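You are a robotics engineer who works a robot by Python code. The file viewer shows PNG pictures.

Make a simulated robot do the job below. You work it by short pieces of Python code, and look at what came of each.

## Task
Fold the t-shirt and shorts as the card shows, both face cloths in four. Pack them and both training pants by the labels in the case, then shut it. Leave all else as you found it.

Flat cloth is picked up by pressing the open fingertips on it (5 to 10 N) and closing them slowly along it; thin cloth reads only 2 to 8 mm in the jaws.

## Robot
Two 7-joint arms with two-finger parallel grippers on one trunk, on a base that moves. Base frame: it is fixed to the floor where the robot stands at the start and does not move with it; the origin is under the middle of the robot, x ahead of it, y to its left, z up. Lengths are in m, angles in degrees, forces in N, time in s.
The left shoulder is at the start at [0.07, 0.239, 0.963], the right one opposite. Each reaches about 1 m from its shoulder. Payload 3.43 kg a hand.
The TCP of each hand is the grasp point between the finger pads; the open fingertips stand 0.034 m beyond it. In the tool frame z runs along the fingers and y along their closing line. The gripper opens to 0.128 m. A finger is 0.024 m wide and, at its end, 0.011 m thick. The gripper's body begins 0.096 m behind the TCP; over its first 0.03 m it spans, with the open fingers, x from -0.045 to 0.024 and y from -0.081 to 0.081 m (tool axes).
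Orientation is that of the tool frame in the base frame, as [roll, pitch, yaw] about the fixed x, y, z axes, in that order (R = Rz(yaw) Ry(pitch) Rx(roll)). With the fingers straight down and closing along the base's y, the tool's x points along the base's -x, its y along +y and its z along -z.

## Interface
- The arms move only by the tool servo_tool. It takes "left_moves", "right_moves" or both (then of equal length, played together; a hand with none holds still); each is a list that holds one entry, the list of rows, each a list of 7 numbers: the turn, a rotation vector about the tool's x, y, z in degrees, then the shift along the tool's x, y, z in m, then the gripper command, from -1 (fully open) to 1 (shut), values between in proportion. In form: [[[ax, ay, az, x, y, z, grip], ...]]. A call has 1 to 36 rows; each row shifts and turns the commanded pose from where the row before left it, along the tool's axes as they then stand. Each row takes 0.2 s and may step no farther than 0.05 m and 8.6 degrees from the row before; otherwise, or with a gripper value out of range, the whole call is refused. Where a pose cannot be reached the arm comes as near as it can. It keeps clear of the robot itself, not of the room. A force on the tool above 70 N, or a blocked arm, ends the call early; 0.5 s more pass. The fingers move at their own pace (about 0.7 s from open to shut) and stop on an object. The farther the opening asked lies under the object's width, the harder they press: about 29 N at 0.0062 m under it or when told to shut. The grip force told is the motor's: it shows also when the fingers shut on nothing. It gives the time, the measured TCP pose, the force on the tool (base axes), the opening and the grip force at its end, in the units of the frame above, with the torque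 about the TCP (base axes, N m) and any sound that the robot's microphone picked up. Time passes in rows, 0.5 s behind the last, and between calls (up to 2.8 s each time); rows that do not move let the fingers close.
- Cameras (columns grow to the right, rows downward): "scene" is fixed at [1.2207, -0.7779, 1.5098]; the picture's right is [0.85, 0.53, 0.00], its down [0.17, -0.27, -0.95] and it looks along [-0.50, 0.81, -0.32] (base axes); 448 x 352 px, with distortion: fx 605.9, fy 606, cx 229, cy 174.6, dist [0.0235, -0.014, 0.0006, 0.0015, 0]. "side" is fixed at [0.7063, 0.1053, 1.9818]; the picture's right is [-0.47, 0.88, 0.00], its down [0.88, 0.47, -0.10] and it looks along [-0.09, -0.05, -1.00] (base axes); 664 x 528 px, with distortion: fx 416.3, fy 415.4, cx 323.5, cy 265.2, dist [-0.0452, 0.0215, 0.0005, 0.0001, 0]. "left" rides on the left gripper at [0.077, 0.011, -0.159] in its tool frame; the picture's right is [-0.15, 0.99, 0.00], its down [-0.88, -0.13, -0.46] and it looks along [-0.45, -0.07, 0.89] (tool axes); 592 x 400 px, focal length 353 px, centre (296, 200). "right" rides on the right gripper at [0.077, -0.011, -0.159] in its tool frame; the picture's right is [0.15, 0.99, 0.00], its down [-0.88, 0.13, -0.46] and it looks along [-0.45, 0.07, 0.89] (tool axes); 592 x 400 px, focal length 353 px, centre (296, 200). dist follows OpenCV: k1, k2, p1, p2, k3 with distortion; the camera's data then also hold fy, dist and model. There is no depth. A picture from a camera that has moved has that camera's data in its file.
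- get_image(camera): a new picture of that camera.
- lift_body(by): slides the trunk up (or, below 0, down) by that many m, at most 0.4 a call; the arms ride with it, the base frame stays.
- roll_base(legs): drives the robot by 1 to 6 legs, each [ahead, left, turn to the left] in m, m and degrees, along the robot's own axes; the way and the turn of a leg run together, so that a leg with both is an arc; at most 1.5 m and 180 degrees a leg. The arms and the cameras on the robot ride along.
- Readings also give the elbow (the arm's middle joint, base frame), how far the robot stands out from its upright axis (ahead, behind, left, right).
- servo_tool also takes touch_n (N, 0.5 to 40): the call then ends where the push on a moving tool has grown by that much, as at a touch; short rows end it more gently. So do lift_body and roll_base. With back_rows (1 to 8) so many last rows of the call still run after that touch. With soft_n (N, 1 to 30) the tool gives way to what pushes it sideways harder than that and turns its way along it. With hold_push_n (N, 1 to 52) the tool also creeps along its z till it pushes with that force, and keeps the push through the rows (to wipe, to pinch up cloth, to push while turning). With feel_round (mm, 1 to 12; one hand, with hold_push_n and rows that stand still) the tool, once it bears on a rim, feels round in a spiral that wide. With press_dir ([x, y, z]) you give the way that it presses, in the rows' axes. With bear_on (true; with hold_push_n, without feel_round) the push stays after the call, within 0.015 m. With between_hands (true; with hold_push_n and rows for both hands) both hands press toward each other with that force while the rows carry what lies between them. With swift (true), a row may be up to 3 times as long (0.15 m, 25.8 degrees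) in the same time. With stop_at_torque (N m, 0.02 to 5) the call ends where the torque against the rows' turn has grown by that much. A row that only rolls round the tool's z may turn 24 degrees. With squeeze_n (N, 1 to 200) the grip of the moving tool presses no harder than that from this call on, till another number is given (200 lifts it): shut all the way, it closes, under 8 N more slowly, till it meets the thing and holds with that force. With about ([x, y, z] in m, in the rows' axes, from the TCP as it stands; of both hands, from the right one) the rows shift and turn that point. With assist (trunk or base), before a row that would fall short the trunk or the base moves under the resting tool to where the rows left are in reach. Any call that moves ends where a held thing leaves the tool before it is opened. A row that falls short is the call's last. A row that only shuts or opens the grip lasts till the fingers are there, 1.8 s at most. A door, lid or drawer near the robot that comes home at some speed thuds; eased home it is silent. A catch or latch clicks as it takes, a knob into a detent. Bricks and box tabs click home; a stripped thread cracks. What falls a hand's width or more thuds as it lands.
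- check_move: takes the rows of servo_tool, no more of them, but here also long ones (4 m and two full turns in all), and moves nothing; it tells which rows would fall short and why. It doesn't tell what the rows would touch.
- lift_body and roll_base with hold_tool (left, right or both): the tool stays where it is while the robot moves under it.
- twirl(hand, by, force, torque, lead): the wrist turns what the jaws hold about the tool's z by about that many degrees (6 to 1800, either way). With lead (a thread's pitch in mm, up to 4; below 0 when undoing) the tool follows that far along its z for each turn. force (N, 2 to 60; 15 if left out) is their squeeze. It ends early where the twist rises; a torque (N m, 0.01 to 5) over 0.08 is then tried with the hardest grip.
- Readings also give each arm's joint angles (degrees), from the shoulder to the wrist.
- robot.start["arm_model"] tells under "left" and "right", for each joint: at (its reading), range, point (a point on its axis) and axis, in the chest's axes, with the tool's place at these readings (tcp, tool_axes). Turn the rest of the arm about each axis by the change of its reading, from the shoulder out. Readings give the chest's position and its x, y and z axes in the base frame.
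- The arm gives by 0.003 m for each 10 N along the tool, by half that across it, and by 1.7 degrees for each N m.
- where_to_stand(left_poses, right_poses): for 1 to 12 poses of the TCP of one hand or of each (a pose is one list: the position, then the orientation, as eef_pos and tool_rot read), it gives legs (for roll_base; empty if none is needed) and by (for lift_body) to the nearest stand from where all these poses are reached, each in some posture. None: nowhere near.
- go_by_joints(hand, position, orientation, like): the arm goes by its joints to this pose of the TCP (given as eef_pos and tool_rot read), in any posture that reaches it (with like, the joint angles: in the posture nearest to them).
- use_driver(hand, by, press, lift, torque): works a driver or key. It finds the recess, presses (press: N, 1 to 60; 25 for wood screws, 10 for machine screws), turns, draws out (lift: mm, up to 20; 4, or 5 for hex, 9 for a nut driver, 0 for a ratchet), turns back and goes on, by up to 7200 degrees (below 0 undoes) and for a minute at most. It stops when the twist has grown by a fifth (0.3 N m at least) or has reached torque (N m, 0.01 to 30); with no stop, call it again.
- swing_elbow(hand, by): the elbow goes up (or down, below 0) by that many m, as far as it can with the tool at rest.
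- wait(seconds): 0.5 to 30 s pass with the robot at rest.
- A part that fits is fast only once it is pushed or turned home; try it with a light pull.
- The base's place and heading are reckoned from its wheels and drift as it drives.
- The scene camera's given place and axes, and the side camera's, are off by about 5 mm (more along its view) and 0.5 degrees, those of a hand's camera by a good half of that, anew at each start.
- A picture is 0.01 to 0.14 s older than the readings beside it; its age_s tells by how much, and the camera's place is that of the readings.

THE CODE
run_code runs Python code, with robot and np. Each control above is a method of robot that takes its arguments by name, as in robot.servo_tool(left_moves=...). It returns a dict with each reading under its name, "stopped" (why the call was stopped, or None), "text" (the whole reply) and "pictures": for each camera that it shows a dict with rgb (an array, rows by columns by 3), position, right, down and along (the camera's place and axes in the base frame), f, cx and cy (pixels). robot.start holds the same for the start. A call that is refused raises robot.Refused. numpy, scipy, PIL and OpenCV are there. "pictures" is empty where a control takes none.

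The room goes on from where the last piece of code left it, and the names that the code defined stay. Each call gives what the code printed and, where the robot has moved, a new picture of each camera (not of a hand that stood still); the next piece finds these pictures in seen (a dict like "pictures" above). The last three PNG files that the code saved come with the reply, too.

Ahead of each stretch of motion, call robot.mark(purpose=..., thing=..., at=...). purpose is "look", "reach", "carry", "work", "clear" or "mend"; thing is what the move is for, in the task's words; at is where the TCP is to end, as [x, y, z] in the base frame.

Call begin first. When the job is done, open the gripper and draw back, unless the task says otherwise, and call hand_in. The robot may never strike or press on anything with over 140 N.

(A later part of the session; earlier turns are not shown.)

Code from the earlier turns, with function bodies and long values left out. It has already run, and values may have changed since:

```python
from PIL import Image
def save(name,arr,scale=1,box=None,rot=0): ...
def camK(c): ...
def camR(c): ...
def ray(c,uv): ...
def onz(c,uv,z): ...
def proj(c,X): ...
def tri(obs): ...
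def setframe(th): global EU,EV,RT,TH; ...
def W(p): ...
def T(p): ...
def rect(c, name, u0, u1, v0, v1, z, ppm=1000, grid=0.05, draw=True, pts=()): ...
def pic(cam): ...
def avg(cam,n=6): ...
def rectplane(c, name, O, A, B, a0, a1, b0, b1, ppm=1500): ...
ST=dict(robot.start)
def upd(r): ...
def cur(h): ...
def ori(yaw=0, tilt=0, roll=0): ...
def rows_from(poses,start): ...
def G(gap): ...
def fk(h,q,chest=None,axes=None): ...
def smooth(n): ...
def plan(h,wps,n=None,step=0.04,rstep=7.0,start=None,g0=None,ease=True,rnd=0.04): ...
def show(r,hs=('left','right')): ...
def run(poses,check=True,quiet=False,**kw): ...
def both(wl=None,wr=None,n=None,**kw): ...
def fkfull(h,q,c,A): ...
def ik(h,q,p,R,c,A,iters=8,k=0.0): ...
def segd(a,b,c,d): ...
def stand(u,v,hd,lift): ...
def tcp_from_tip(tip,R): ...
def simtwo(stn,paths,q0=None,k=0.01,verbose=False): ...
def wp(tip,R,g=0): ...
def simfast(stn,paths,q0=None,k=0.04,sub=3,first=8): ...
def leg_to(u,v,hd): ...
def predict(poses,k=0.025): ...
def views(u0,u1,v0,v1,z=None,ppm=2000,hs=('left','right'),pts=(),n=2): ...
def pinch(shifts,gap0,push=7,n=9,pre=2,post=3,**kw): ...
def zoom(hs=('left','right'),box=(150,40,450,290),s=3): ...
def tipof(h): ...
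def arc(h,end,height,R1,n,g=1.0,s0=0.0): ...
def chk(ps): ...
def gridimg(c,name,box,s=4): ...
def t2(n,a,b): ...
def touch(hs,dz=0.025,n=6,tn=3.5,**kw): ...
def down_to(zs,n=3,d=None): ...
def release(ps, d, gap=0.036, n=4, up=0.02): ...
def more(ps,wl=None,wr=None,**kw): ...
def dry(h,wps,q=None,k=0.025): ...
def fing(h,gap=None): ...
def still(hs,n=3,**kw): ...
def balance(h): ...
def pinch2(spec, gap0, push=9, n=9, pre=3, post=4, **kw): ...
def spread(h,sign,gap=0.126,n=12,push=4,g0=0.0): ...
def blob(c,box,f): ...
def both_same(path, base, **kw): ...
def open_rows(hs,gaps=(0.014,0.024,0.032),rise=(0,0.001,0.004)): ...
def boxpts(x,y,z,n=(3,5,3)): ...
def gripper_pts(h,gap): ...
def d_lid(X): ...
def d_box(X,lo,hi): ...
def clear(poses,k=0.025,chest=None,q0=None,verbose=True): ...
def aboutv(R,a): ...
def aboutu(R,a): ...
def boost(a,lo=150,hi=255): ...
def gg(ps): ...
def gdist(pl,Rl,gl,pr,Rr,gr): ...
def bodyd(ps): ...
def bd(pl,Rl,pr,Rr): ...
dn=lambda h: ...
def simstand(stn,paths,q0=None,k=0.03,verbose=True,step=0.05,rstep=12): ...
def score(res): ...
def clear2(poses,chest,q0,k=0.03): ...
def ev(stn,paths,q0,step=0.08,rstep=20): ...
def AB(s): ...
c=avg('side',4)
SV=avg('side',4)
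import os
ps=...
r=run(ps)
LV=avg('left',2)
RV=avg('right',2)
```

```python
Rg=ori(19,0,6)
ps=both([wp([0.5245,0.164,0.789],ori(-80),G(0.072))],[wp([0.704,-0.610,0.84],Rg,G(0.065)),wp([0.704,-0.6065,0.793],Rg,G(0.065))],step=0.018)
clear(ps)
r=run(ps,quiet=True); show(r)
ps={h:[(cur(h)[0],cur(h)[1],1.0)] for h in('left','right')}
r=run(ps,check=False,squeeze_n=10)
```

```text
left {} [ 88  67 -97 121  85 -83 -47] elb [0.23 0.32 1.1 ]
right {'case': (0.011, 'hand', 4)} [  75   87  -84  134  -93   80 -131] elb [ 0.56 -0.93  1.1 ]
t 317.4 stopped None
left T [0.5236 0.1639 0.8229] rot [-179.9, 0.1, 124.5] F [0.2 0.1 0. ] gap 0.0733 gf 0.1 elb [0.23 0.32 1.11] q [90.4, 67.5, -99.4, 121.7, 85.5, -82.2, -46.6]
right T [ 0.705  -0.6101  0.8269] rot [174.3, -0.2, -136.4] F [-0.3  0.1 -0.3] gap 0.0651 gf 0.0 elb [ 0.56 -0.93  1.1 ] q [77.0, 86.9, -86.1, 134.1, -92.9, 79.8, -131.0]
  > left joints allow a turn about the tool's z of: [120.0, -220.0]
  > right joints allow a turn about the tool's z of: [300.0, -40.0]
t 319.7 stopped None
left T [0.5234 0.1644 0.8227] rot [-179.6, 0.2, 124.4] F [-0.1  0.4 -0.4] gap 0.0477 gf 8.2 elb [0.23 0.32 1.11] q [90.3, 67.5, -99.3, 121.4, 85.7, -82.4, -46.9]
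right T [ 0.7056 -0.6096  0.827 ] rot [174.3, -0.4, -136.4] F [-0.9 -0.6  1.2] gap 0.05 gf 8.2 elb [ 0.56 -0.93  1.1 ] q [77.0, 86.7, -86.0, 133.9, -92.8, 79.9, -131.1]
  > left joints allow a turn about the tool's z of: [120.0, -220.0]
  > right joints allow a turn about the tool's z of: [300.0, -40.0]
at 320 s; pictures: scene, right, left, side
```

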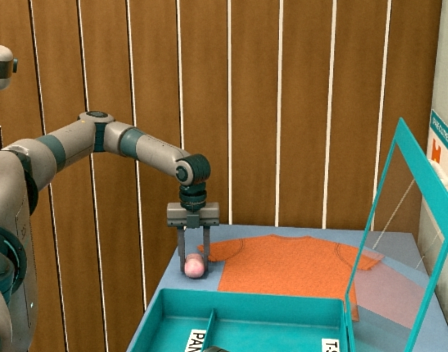

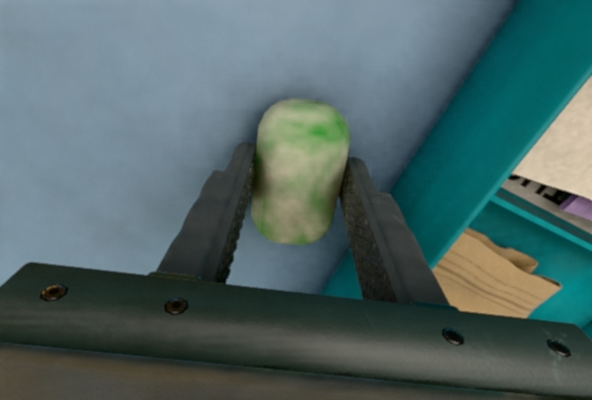

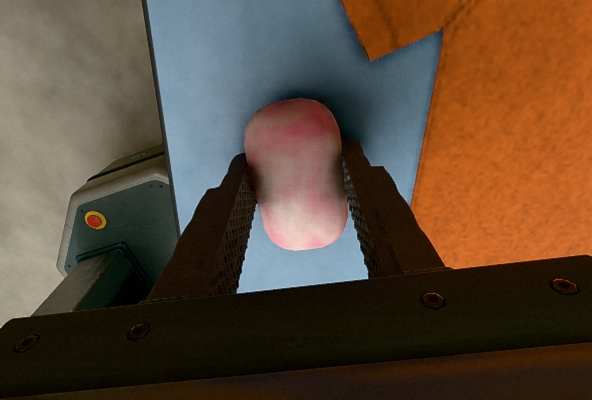

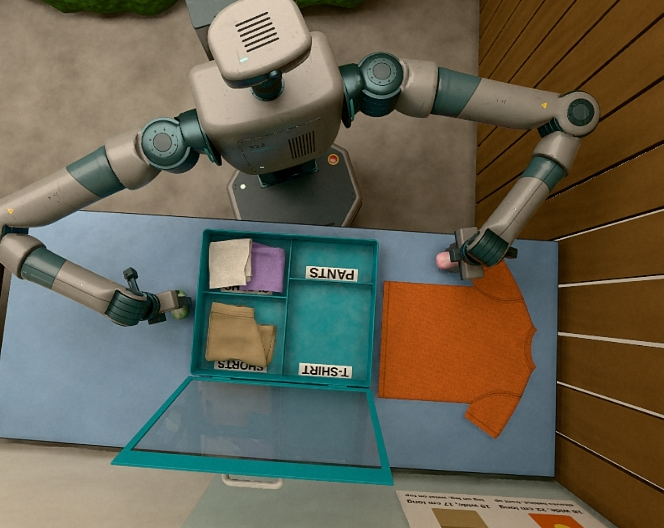

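```python
ps=both([wp([0.526,0.155,0.875],ori(-70),1),wp([0.545,-0.06,0.885],ori(-12),1),wp([0.549,-0.13,0.872],ori(0),1)],
        [wp([0.704,-0.612,0.89],ori(19,0,6),1),wp([0.69,-0.50,0.90],ori(14,0,2),1),wp([0.67,-0.43,0.895],ori(10),1)],step=0.035,rstep=7)
clear(ps); gg(ps); predict(ps)
robot.mark(purpose='carry',thing='pink training pants',at=list(map(float,W([0.549,-0.13,0.826]))))
r=run(ps); LV=avg('left',2); rect(LV,'left_top.png',0.46,0.66,-0.32,-0.02,0.825,ppm=2500,grid=0.025,pts=[(0.549,-0.13)])
```

```text
left {'case': (0.038, 'hand', 11)} [ 98  29 -93 134  96 -86  84] elb [0.48 0.2  1.16]
right {'case': (0.042, 'hand', 0)} [ 90  54 -79 139 -81  97 -83] elb [ 0.73 -0.76  1.12]
grippers apart 0.155 at row 14, end 0.155
left n 15 elbow min [0.23 0.2  1.11] max [0.48 0.32 1.16] wrist max [0.55 0.16 1.15] err 0.000 lim 0.87 q [ 98.  29. -93. 134.  96. -86.  84.]
right n 15 elbow min [ 0.56 -0.93  1.1 ] max [ 0.73 -0.76  1.12] wrist max [ 0.71 -0.43  1.17] err 0.000 lim 0.93 q [ 90.  54. -79. 139. -81.  97. -83.]
arms apart 0.32
t 323.3 stopped None
left T [ 0.55   -0.1307  0.9056] rot [179.8, 0.1, -155.3] F [ 0.3  0.4 -1. ] gap 0.0474 gf 8.4 elb [0.48 0.2  1.18] q [99.5, 28.8, -95.2, 134.5, 95.4, -83.9, 84.1]
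right T [ 0.6694 -0.4316  0.9289] rot [179.7, 0.0, -145.2] F [-0.2 -0.5 -0.6] gap 0.05 gf 7.5 elb [ 0.73 -0.76  1.13] q [92.3, 54.5, -82.1, 139.3, -81.8, 95.0, -84.0]
  > left joints allow a turn about the tool's z of: [250.0, -90.0]
  > right joints allow a turn about the tool's z of: [250.0, -90.0]
at 323 s; pictures: scene, right, left, side, left_top.png
```

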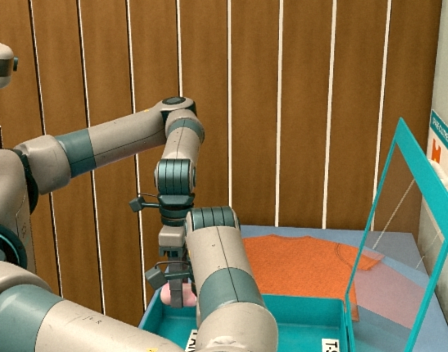

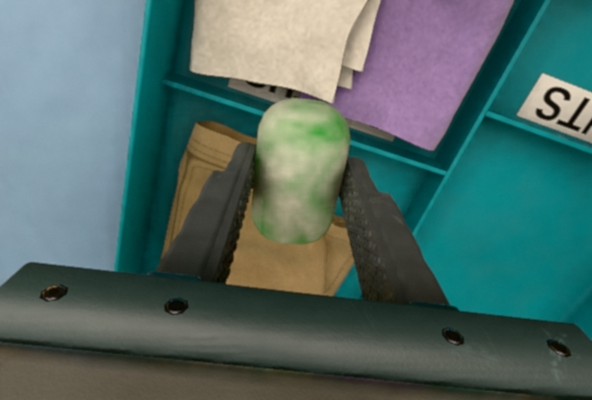

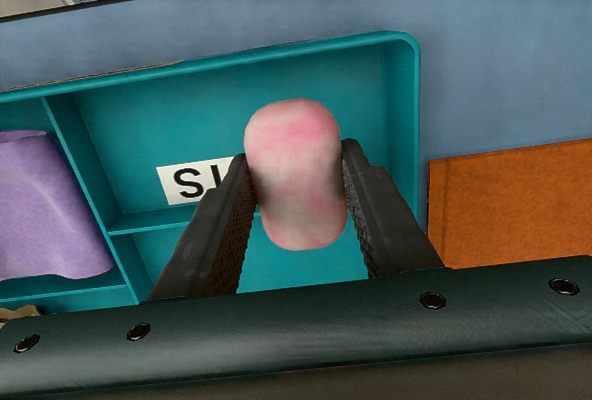

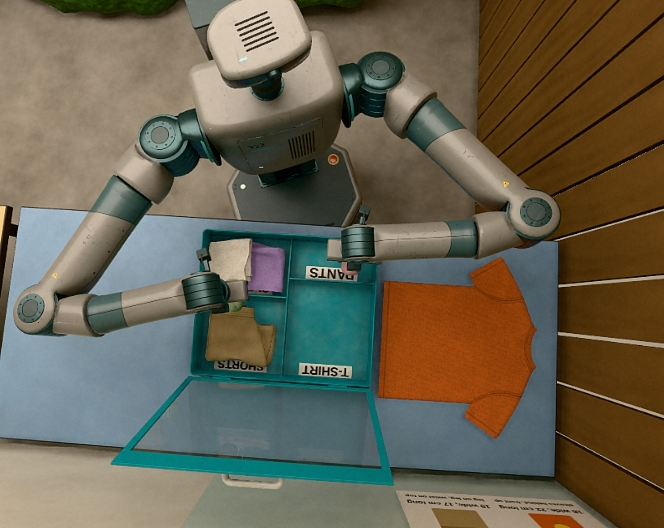

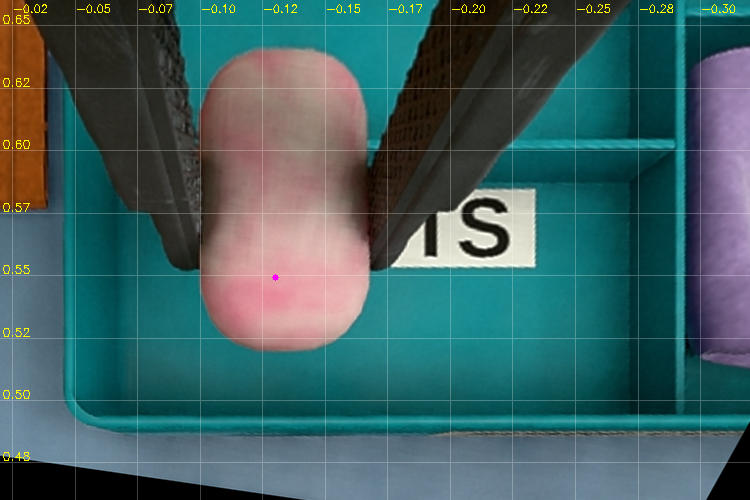

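```python
ps=both([wp([0.546,-0.13,0.7935],ori(0),1)],step=0.016)
r=run(ps,quiet=True); show(r,['left'])
p,R=cur('left')
L0=[(p,R,G(0.056)),(p,R,G(0.062)),(p+np.array([0,0,0.004]),R,G(0.064))]
L1=plan('left',[wp([0.546,-0.13,0.885],ori(0),G(0.064)),wp([0.548,0.06,0.885],ori(-28),G(0.045)),wp([0.547,0.29,0.83],ori(-61),G(0.032))],start=L0[-1][:2],g0=L0[-1][2],step=0.035)
n=len(L0)+len(L1); pr,Rr=cur('right')
R1=plan('right',[wp([0.60,-0.31,0.89],ori(4),1),wp([0.548,-0.228,0.872],ori(0),1)],n=10)
ps={'left':L0+L1,'right':[(pr,Rr,1.0)]*(n-10)+R1}
clear(ps); gg(ps); predict(ps)
robot.mark(purpose='carry',thing='green training pants',at=list(map(float,W([0.546,-0.228,0.828]))))
r=run(ps); RV=avg('right',2); rect(RV,'right_top.png',0.46,0.66,-0.34,-0.04,0.825,ppm=2500,grid=0.025,pts=[(0.548,-0.228)])
LV=avg('left',2); rect(LV,'left_top.png',0.47,0.70,0.16,0.44,0.782,ppm=2500,grid=0.025,pts=fing('left'))
```

```text
t 325.1 stopped None
left T [ 0.5458 -0.1295  0.8278] rot [179.9, 0.0, -155.4] F [ 0.4 -0.1 -0.2] gap 0.0474 gf 8.1 elb [0.49 0.2  1.12] q [91.3, 28.6, -101.2, 134.8, 83.2, -81.8, 85.7]
  > left joints allow a turn about the tool's z of: [260.0, -90.0]
left {'wallL': (0.081, 'hand', 19), 'case': (0.018, 'hand', 2)} [ 90  70 -92 102  90 -88 -50] elb [0.21 0.32 1.11]
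right {'lid': (0.099, 'elbow', 16), 'case': (0.048, 'hand', 19)} [ 98  15 -92 132 -85  85 -42] elb [ 0.78 -0.48  1.17]
grippers apart 0.160 at row 5, end 0.378
left n 20 elbow min [0.21 0.2  1.11] max [0.49 0.32 1.18] wrist max [0.55 0.29 1.16] err 0.000 lim 0.88 q [ 90.  70. -92. 102.  90. -88. -50.]
right n 20 elbow min [ 0.73 -0.76  1.13] max [ 0.78 -0.48  1.17] wrist max [ 0.67 -0.23  1.16] err 0.000 lim 0.94 q [ 98.  15. -92. 132. -85.  85. -42.]
arms apart 0.33
t 330.9 stopped None
left T [0.5483 0.2905 0.8628] rot [179.9, 0.2, 143.2] F [ 0.1 -0.2 -0.4] gap 0.0326 gf 0.2 elb [0.21 0.32 1.12] q [94.2, 69.7, -97.6, 102.0, 90.6, -85.9, -50.2]
right T [ 0.5483 -0.2268  0.9052] rot [-179.7, 0.0, -155.8] F [-0.7 -0.1 -0.7] gap 0.05 gf 8.1 elb [ 0.78 -0.47  1.13] q [92.5, 14.7, -87.2, 132.2, -85.8, 91.1, -41.0]
  > left joints allow a turn about the tool's z of: [120.0, -220.0]
  > right joints allow a turn about the tool's z of: [210.0, -130.0]
at 331 s; pictures: scene, right, left, side, right_top.png, left_top.png
```

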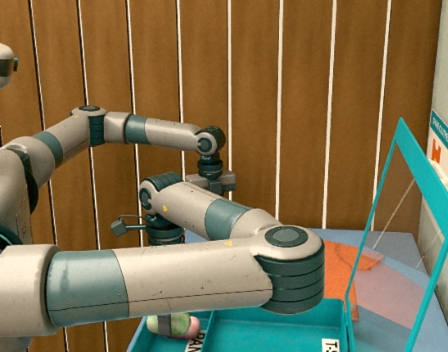

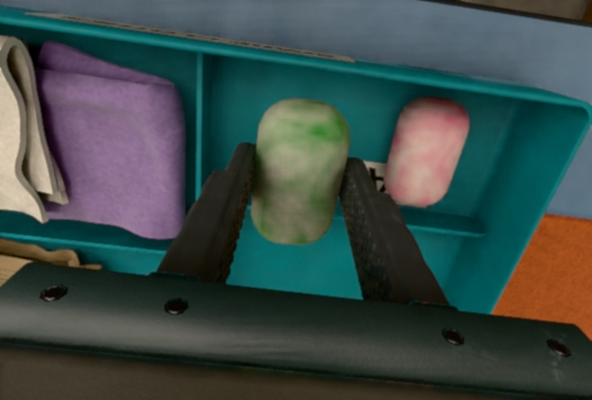

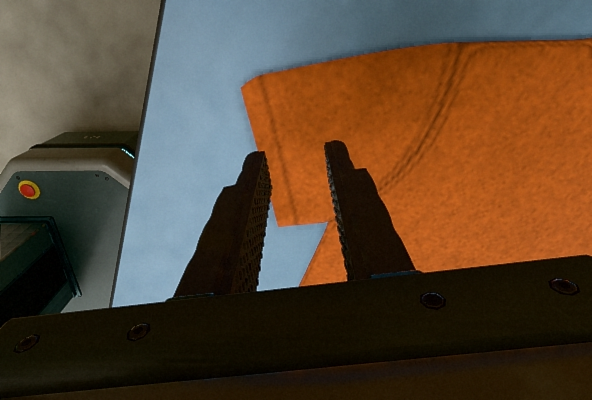

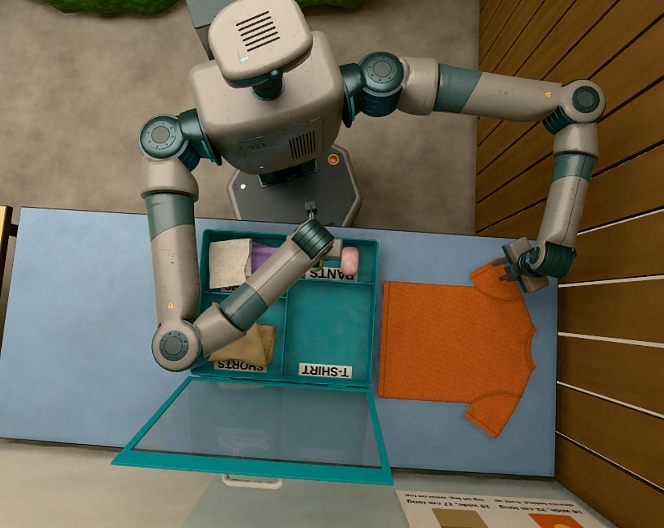

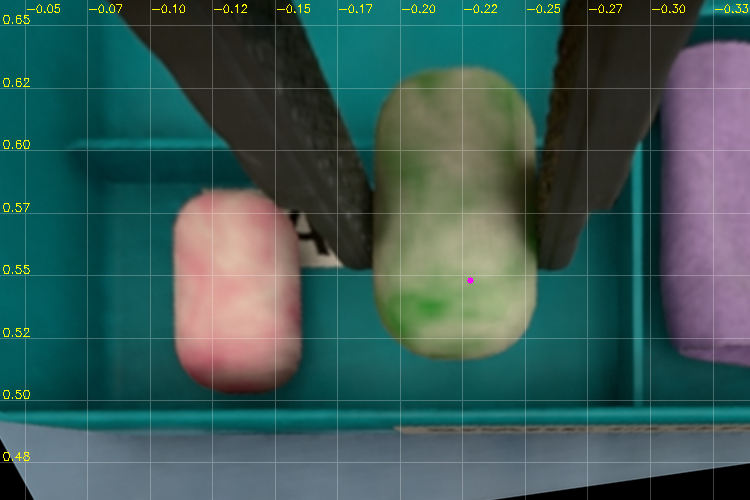

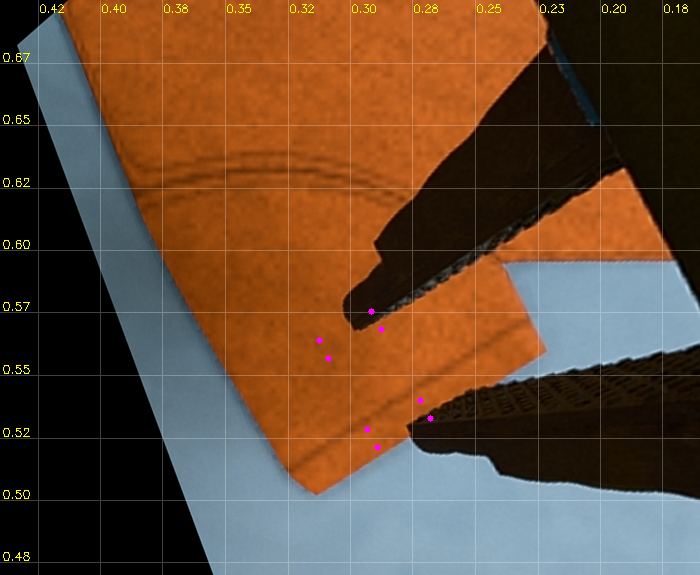

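```python
ps=both(None,[wp([0.549,-0.228,0.7975],ori(0),1)],step=0.016)
r=run(ps,quiet=True); show(r,['right'])
p,R=cur('right')
L0=[(p,R,G(0.058)),(p,R,G(0.064)),(p+np.array([0,0,0.004]),R,G(0.066))]
L1=plan('right',[wp([0.549,-0.228,0.885],ori(0),G(0.066)),wp([0.60,-0.08,0.885],ori(-62),G(0.045)),wp([0.621,-0.006,0.875],ori(-88),G(0.034)),wp([0.621,-0.006,0.83],ori(-90),G(0.032))],start=L0[-1][:2],g0=L0[-1][2],step=0.035,rstep=7.5,rnd=0.03)
ps={'right':L0+L1}
clear(ps); gg(ps); predict(ps)
robot.mark(purpose='reach',thing='t-shirt',at=list(map(float,ps['right'][-1][0])))
r=run(ps); RV=avg('right',2); rect(RV,'right_top.png',0.54,0.72,-0.08,0.12,0.782,ppm=3000,grid=0.025,pts=fing('right'))
```

```text
t 332.6 stopped None
right T [ 0.5492 -0.2283  0.8329] rot [179.9, -0.1, -155.3] F [-0.5 -0.9  3.1] gap 0.05 gf 8.1 elb [ 0.78 -0.48  1.08] q [85.6, 15.2, -94.6, 132.1, -97.1, 88.5, -42.0]
  > right joints allow a turn about the tool's z of: [210.0, -130.0]
right {'lid': (0.088, 'elbow', 0), 'case': (0.021, 'hand', 2)} [  97   -7 -101   86  -82   78   22] elb [ 0.72 -0.32  1.16]
grippers apart 0.140 at row 20, end 0.140
right n 21 elbow min [ 0.72 -0.48  1.09] max [ 0.78 -0.32  1.2 ] wrist max [ 0.62 -0.01  1.16] err 0.000 lim 0.84 q [  97.   -7. -101.   86.  -82.   78.   22.]
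arms apart 0.30
t 337.7 stopped None
right T [ 0.6213 -0.0061  0.8627] rot [179.8, 0.0, 114.7] F [ 0.1  0.  -0.2] gap 0.0318 gf 0.1 elb [ 0.72 -0.33  1.12] q [91.0, -6.1, -93.4, 86.2, -89.1, 86.7, 23.1]
  > right joints allow a turn about the tool's z of: [150.0, -190.0]
at 338 s; pictures: scene, right, side, right_top.png
```

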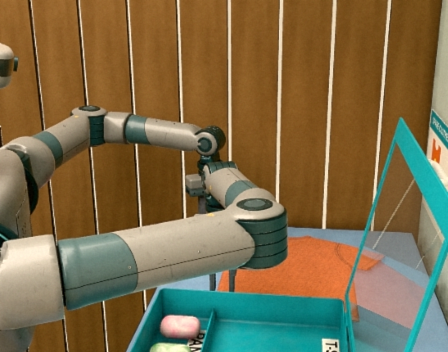

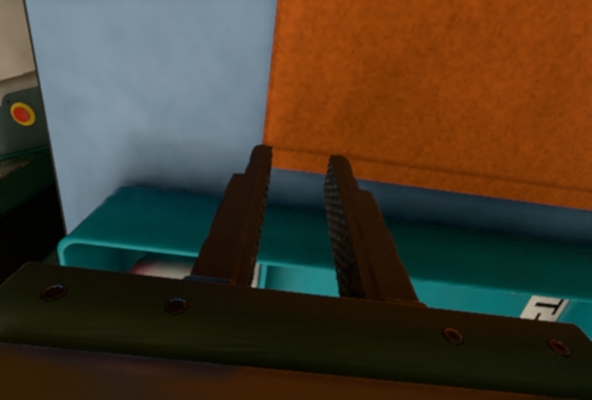

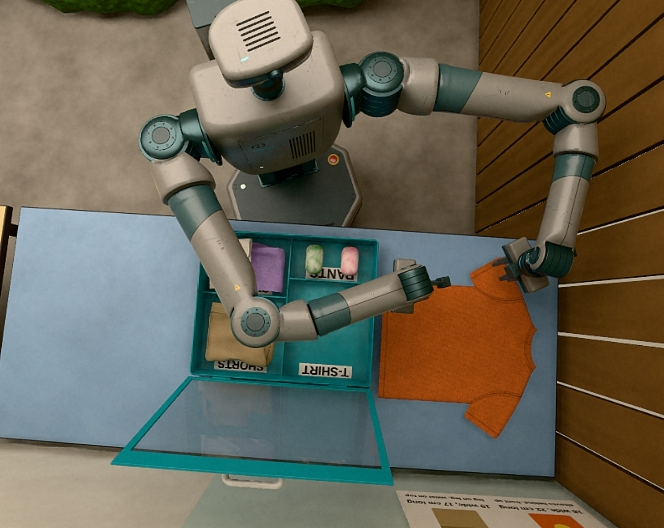

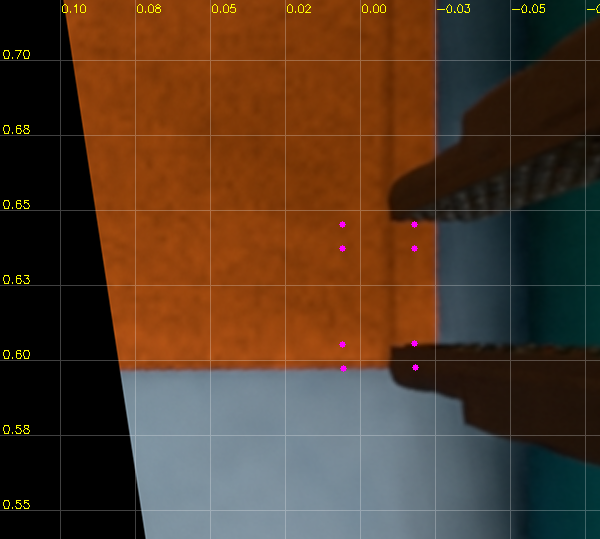

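```python
H=['left','right']
ps=both([wp([0.549,0.291,0.787],ori(-60),G(0.032))],[wp([0.6215,-0.004,0.787],ori(-90),G(0.032))],n=4)
robot.mark(purpose='reach',thing='t-shirt',at=list(map(float,ps['left'][-1][0])))
r=run(ps,quiet=True,squeeze_n=200)
r=still(H,4,hold_push_n=7); bl=balance('left'); br=balance('right')
robot.mark(purpose='work',thing='t-shirt',at=list(map(float,cur('left')[0])))
r=pinch2({'left':([0,0,0],0.6*bl,0.6*bl),'right':([0,0,0],0.6*br,0.6*br)},0.032,push=8,pre=2,n=7)
zoom(box=(180,60,420,260),s=3)
```

```text
left F tool [ 0.7 -0.4 -8.5] load centre y -0.0155 of +-0.0203, x 0.0111 tool y in table [ 0.866  0.5   -0.002] z 0.8165
right F tool [ 0.2  0.5 -8.1] load centre y 0.0140 of +-0.0199, x -0.0015 tool y in table [ 1.    -0.005  0.007] z 0.8162
t 344.1 stopped None
left T [0.5495 0.2899 0.8165] rot [-179.4, 0.0, 144.5] F [-0.5  0.6  8.1] gap 0.0041 gf 29.0 elb [0.22 0.32 1.1 ] q [89.2, 68.6, -98.3, 100.4, 88.4, -81.6, -49.1]
right T [ 0.6209 -0.0045  0.8162] rot [179.2, 0.1, 114.0] F [0.2 0.8 8.4] gap 0.0041 gf 28.5 elb [ 0.72 -0.33  1.09] q [87.5, -6.8, -96.6, 85.1, -92.7, 84.0, 23.8]
  > left joints allow a turn about the tool's z of: [120.0, -220.0]
  > right joints allow a turn about the tool's z of: [150.0, -190.0]
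at 344 s; pictures: scene, right, left, side, zoom.png
```

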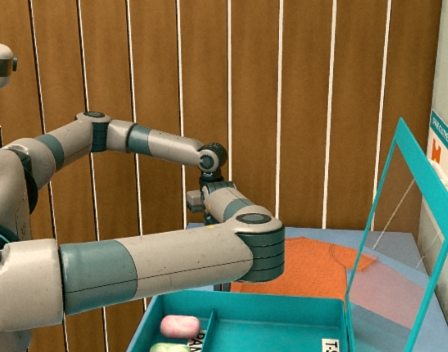

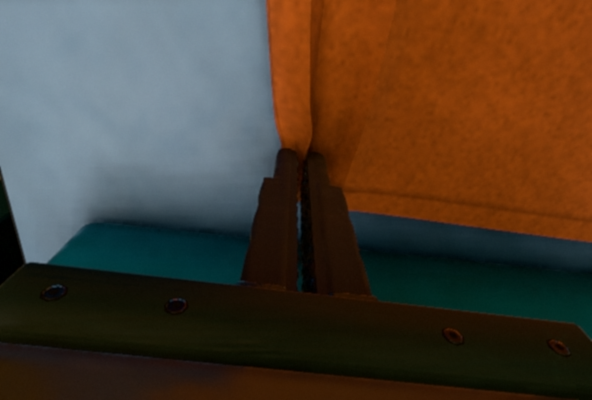

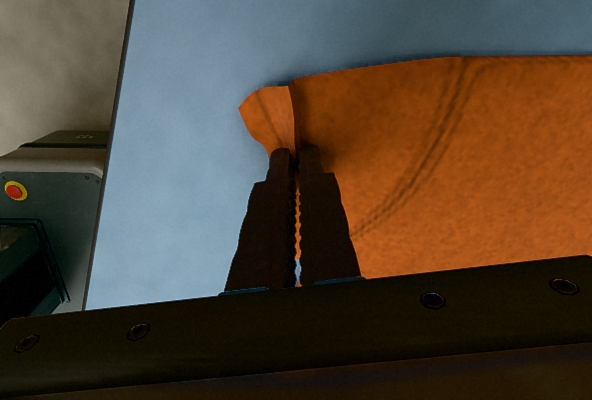

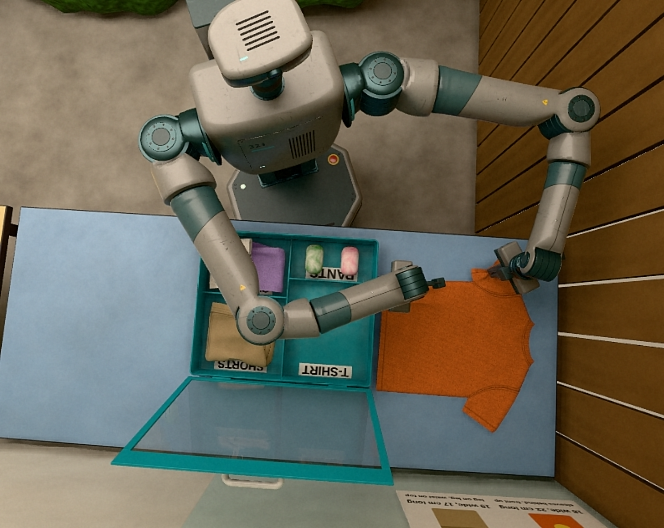

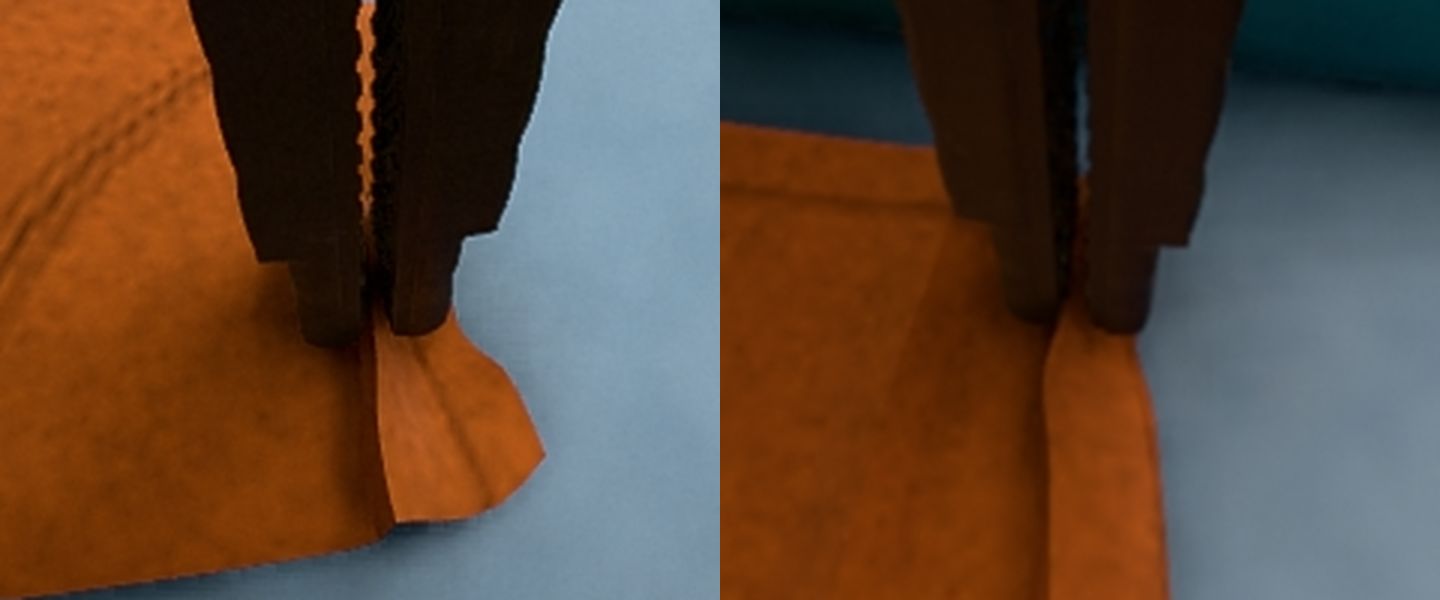

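```python
tl,tr=tipof('left'),tipof('right')
d=np.array([-0.105,0.006,0])
ps=both([wp(tl+[-0.01,0,0.01],ori(-60),1),wp(tl+d+[0,0.002,0.012],ori(-61),1)],[wp(tr+[-0.01,0,0.01],ori(-90),1),wp(tr+d+[0,0,0.012],ori(-90),1)],step=0.015,rnd=0.01)
clear(ps); gg(ps)
robot.mark(purpose='work',thing='t-shirt',at=list(map(float,ps['left'][-1][0])))
r=run(ps); SV=avg('side',5); rect(SV,'side_top.png',0.38,0.98,-0.10,0.48,0.782,ppm=1400)
V_=views(0.40,0.85,-0.08,0.46,z=0.782,ppm=1400)
```

```text
left {'wallL': (0.073, 'hand', 8)} [ 83  83 -91 113  87 -84 -52] elb [0.11 0.32 1.1 ]
right {'case': (0.038, 'hand', 0)} [ 91 -13 -99  93 -89  81  37] elb [ 0.69 -0.28  1.12]
grippers apart 0.137 at row 0, end 0.140
t 346.6 stopped None
left T [0.444  0.2976 0.824 ] rot [-180.0, -0.1, 143.6] F [ 1.1  0.6 -0.5] gap 0.0037 gf 28.7 elb [0.11 0.32 1.11] q [88.3, 83.3, -96.6, 113.3, 86.3, -82.5, -51.7]
right T [0.5169 0.0011 0.8258] rot [-179.7, -0.2, 114.6] F [-0.1  0.4 -0.3] gap 0.0041 gf 28.8 elb [ 0.69 -0.29  1.09] q [87.7, -12.8, -95.7, 93.0, -92.5, 84.6, 37.0]
  > left joints allow a turn about the tool's z of: [120.0, -220.0]
  > right joints allow a turn about the tool's z of: [130.0, -200.0]
at 347 s; pictures: scene, right, left, side, side_top.png, left_top.png, right_top.png
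```

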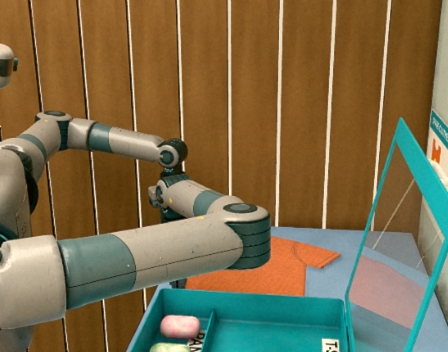

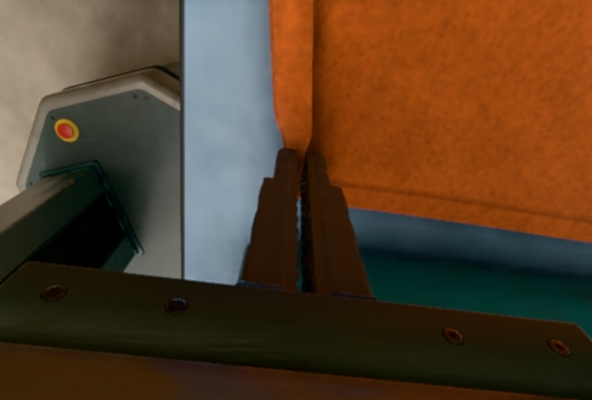

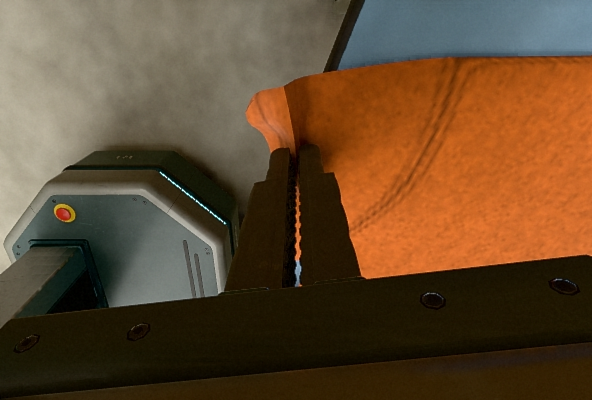

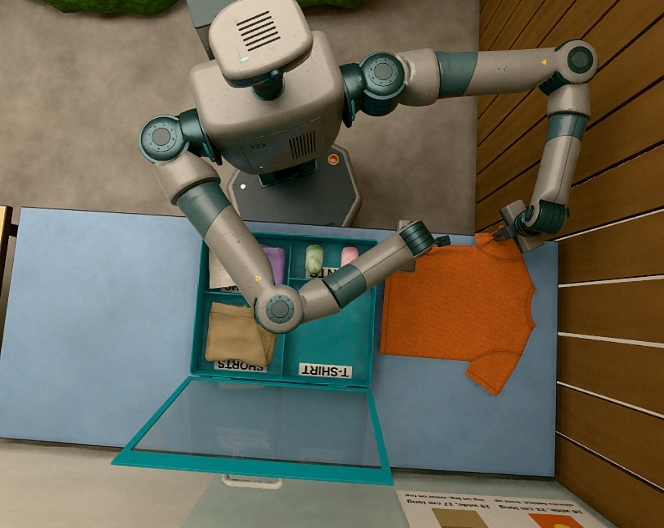

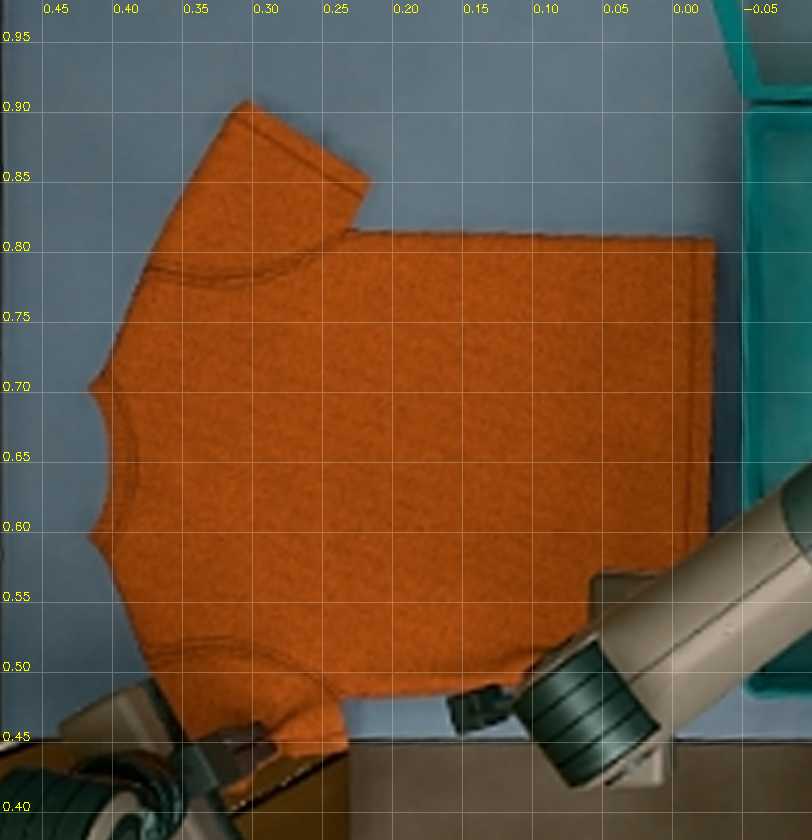

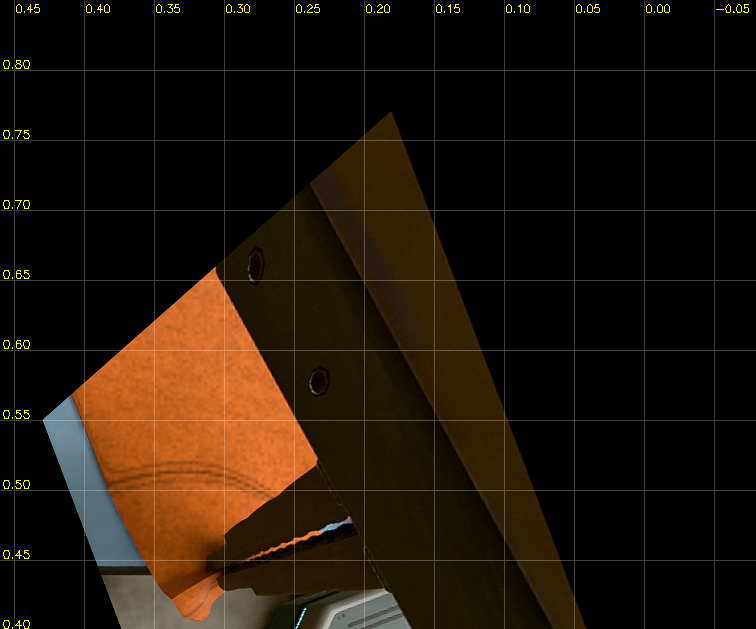

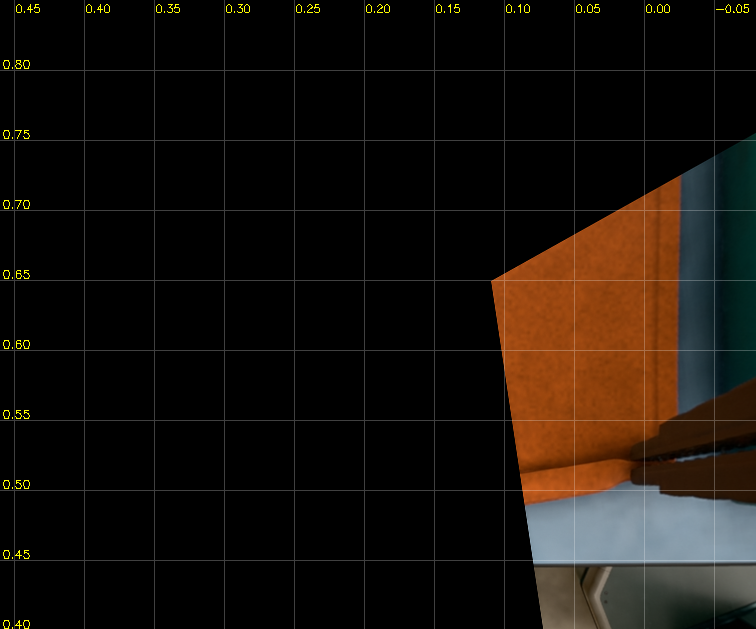

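```python
n=16
ps={'left':arc('left',[0.652,0.299,0.797],0.092,aboutv(ori(-116),-18),n),'right':arc('right',[0.572,0.001,0.795],0.026,aboutv(ori(-90),-28),n)}
clear(ps); gg(ps); predict(ps)
robot.mark(purpose='work',thing='t-shirt',at=list(map(float,ps['left'][-1][0])))
r=run(ps); SV=avg('side',5); rect(SV,'side_top.png',0.42,0.95,-0.10,0.48,0.784,ppm=1400)
V_=views(0.46,0.75,-0.08,0.46,z=0.785,ppm=1800)
```

```text
left {'wallL': (0.063, 'hand', 5)} [  86   43  -92   63   89 -102 -116] elb [0.4  0.26 1.09]
right {'case': (0.042, 'hand', 15)} [ 82  -5 -92  73 -69  83   7] elb [ 0.72 -0.34  1.06]
grippers apart 0.140 at row 15, end 0.140
left n 16 elbow min [0.11 0.26 1.09] max [0.4  0.32 1.12] wrist max [0.74 0.31 1.15] err 0.000 lim 0.91 q [  86.   43.  -92.   63.   89. -102. -116.]
right n 16 elbow min [ 0.69 -0.34  1.06] max [ 0.72 -0.29  1.11] wrist max [0.7  0.   1.08] err 0.000 lim 0.88 q [ 82.  -5. -92.  73. -69.  83.   7.]
arms apart 0.29
t 350.2 stopped None
left T [0.6625 0.2996 0.8299] rot [-163.7, 7.6, 89.8] F [-0.2  0.3  0.9] gap 0.0037 gf 28.8 elb [0.4  0.26 1.1 ] q [88.2, 43.1, -96.5, 64.2, 92.0, -100.2, -115.8]
right T [0.5877 0.0016 0.8251] rot [-152.0, 0.3, 114.7] F [-0.1 -0.9  0.7] gap 0.0037 gf 29.0 elb [ 0.72 -0.34  1.03] q [78.6, -5.4, -85.9, 73.0, -74.8, 87.5, 8.6]
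  > left joints allow a turn about the tool's z of: [50.0, -290.0]
  > right joints allow a turn about the tool's z of: [170.0, -180.0]
at 350 s; pictures: scene, right, left, side, side_top.png, left_top.png, right_top.png
```

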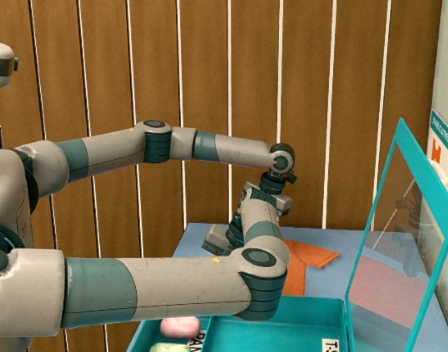

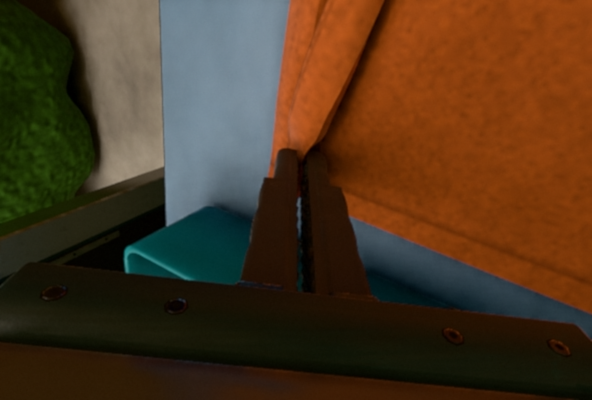

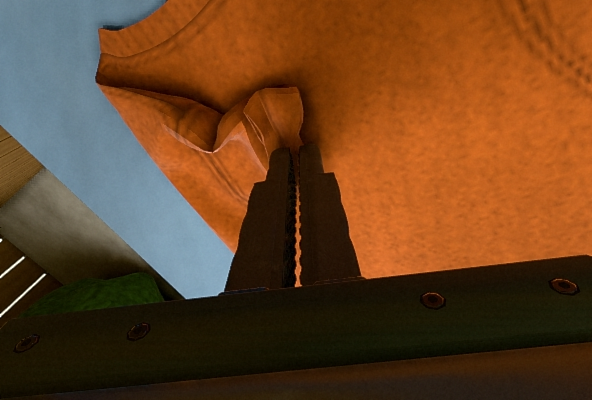

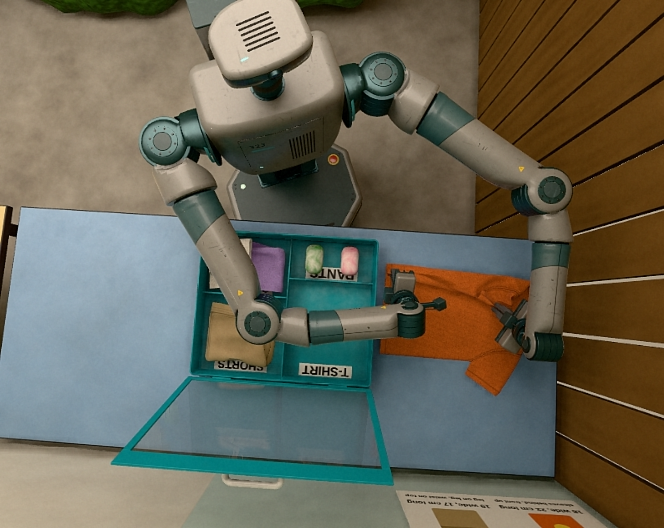

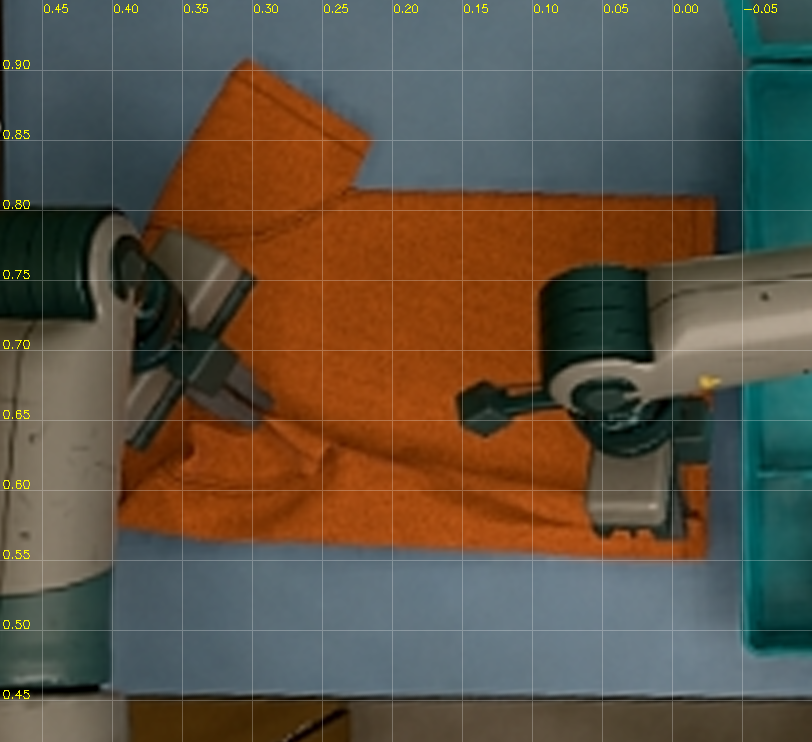

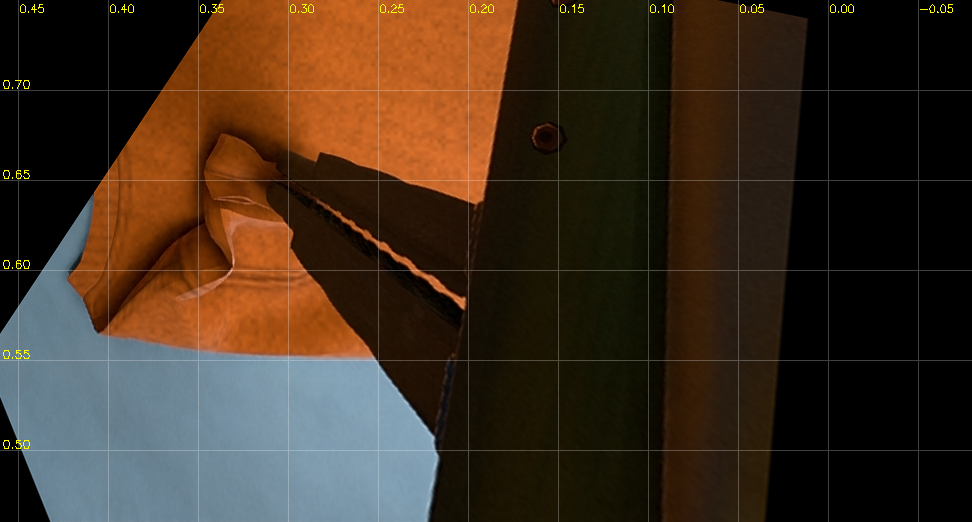

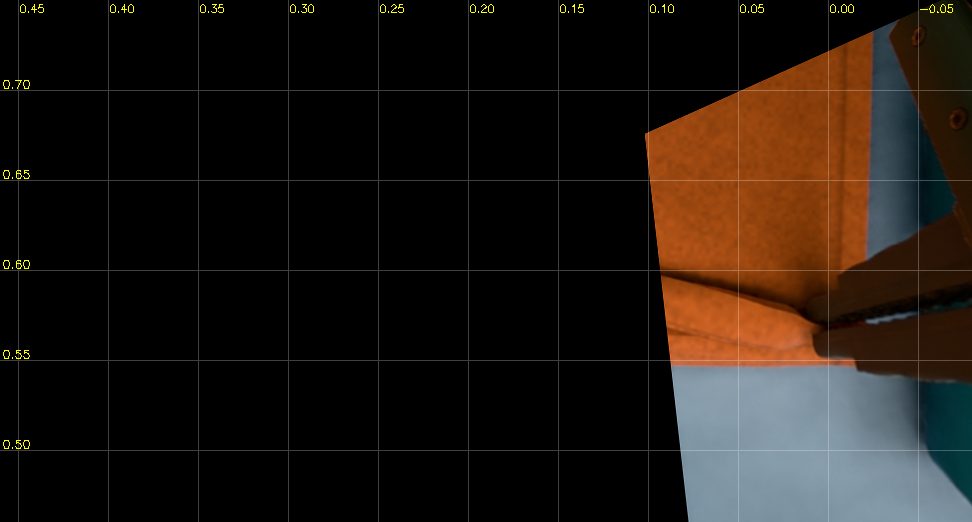

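```python
tl,tr=tipof('left'),tipof('right'); Rl,Rr=cur('left')[1],cur('right')[1]
def op(h,t,R,gs): return [(W(tcp_from_tip(t+[0,0,z],R)),R,G(g)) for g,z in gs]
gs=((0.013,0),(0.022,0.001),(0.028,0.002),(0.028,0.002))
ps={'left':op('left',tl,Rl,gs),'right':op('right',tr,Rr,gs)}
g_=G(0.028)
ps=more(ps,[wp([0.668,0.305,0.7925],aboutv(ori(-117),-5),g_),wp([0.725,0.33,0.7925],ori(-118),g_)],[wp([0.588,0.001,0.7925],aboutv(ori(-90),-6),g_),wp([0.645,0.001,0.7915],ori(-90),g_)],step=0.014,rnd=0.01)
ps=more(ps,[wp([0.77,0.315,0.835],ori(-120,-6),G(0.032)),wp([0.858,0.285,0.83],ori(-122,-15),G(0.032))],[wp([0.69,-0.002,0.83],ori(-90),G(0.032)),wp([0.78,-0.005,0.83],ori(-90),G(0.032))],step=0.03)
clear(ps); gg(ps); predict(ps); print(chk(ps))
```

```text
left {'wallL': (0.051, 'hand', 12)} [  87   29  -87   52   74  -82 -119] elb [0.48 0.2  1.1 ]
right {'lid': (0.053, 'hand', 18), 'case': (0.038, 'hand', 18)} [ 93  -5 -98  62 -83  84  -3] elb [ 0.73 -0.34  1.13]
grippers apart 0.099 at row 18, end 0.099
left n 19 elbow min [0.36 0.2  1.08] max [0.48 0.29 1.1 ] wrist max [0.82 0.33 1.1 ] err 0.000 lim 0.88 q [  87.   29.  -87.   52.   74.  -82. -119.]
right n 19 elbow min [ 0.72 -0.34  1.03] max [ 0.73 -0.32  1.14] wrist max [0.78 0.   1.1 ] err 0.000 lim 0.82 q [ 93.  -5. -98.  62. -83.  84.  -3.]
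arms apart 0.23
every row is in reach
at 350 s; pictures: scene, side
```

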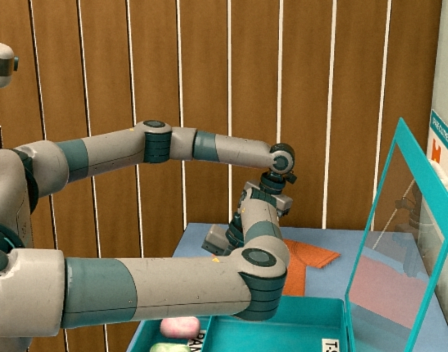

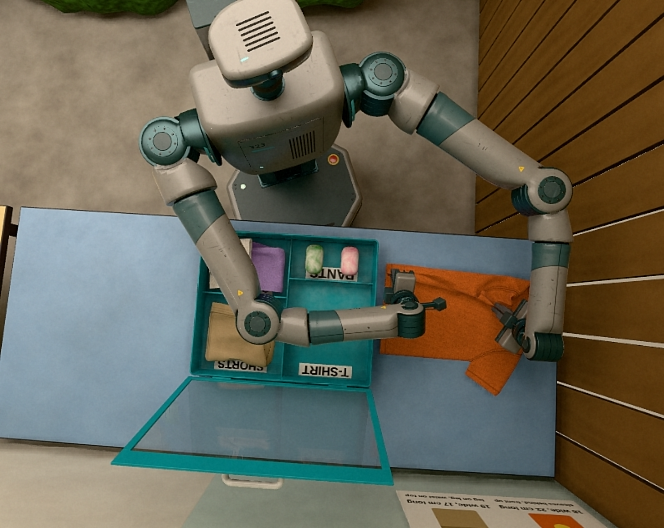

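```python
ps={'left':op('left',tl,Rl,gs),'right':op('right',tr,Rr,gs)}
ps=more(ps,[wp([0.668,0.305,0.7925],aboutv(ori(-117),-5),g_),wp([0.722,0.325,0.7925],ori(-118),g_),wp([0.75,0.32,0.83],ori(-119,-4),g_)],[wp([0.588,0.001,0.7925],aboutv(ori(-90),-6),g_),wp([0.645,0.001,0.7915],ori(-90),g_),wp([0.675,-0.001,0.83],ori(-90),g_)],step=0.014,rnd=0.01)
robot.mark(purpose='clear',thing='t-shirt',at=list(map(float,ps['left'][-1][0])))
r=run(ps); SV=avg('side',5); rect(SV,'side_top.png',0.48,0.95,-0.08,0.46,0.784,ppm=1800)
V_=views(0.50,0.78,-0.08,0.46,z=0.785,ppm=1800)
```

```text
t 354.4 stopped None
left T [0.7485 0.3178 0.864 ] rot [180.0, -3.6, 85.3] F [ 0.1  0.  -1.1] gap 0.0278 gf 0.0 elb [0.4  0.26 1.11] q [89.5, 42.5, -91.8, 62.2, 87.5, -86.1, -120.4]
right T [ 0.6753 -0.0015  0.8633] rot [-179.7, -0.2, 114.5] F [-0.4  0.3 -0.7] gap 0.0285 gf 0.1 elb [ 0.73 -0.34  1.12] q [90.1, -4.7, -92.7, 78.8, -89.3, 87.0, 14.6]
  > left joints allow a turn about the tool's z of: [50.0, -290.0]
  > right joints allow a turn about the tool's z of: [160.0, -180.0]
at 354 s; pictures: scene, right, left, side, side_top.png, left_top.png, right_top.png
```

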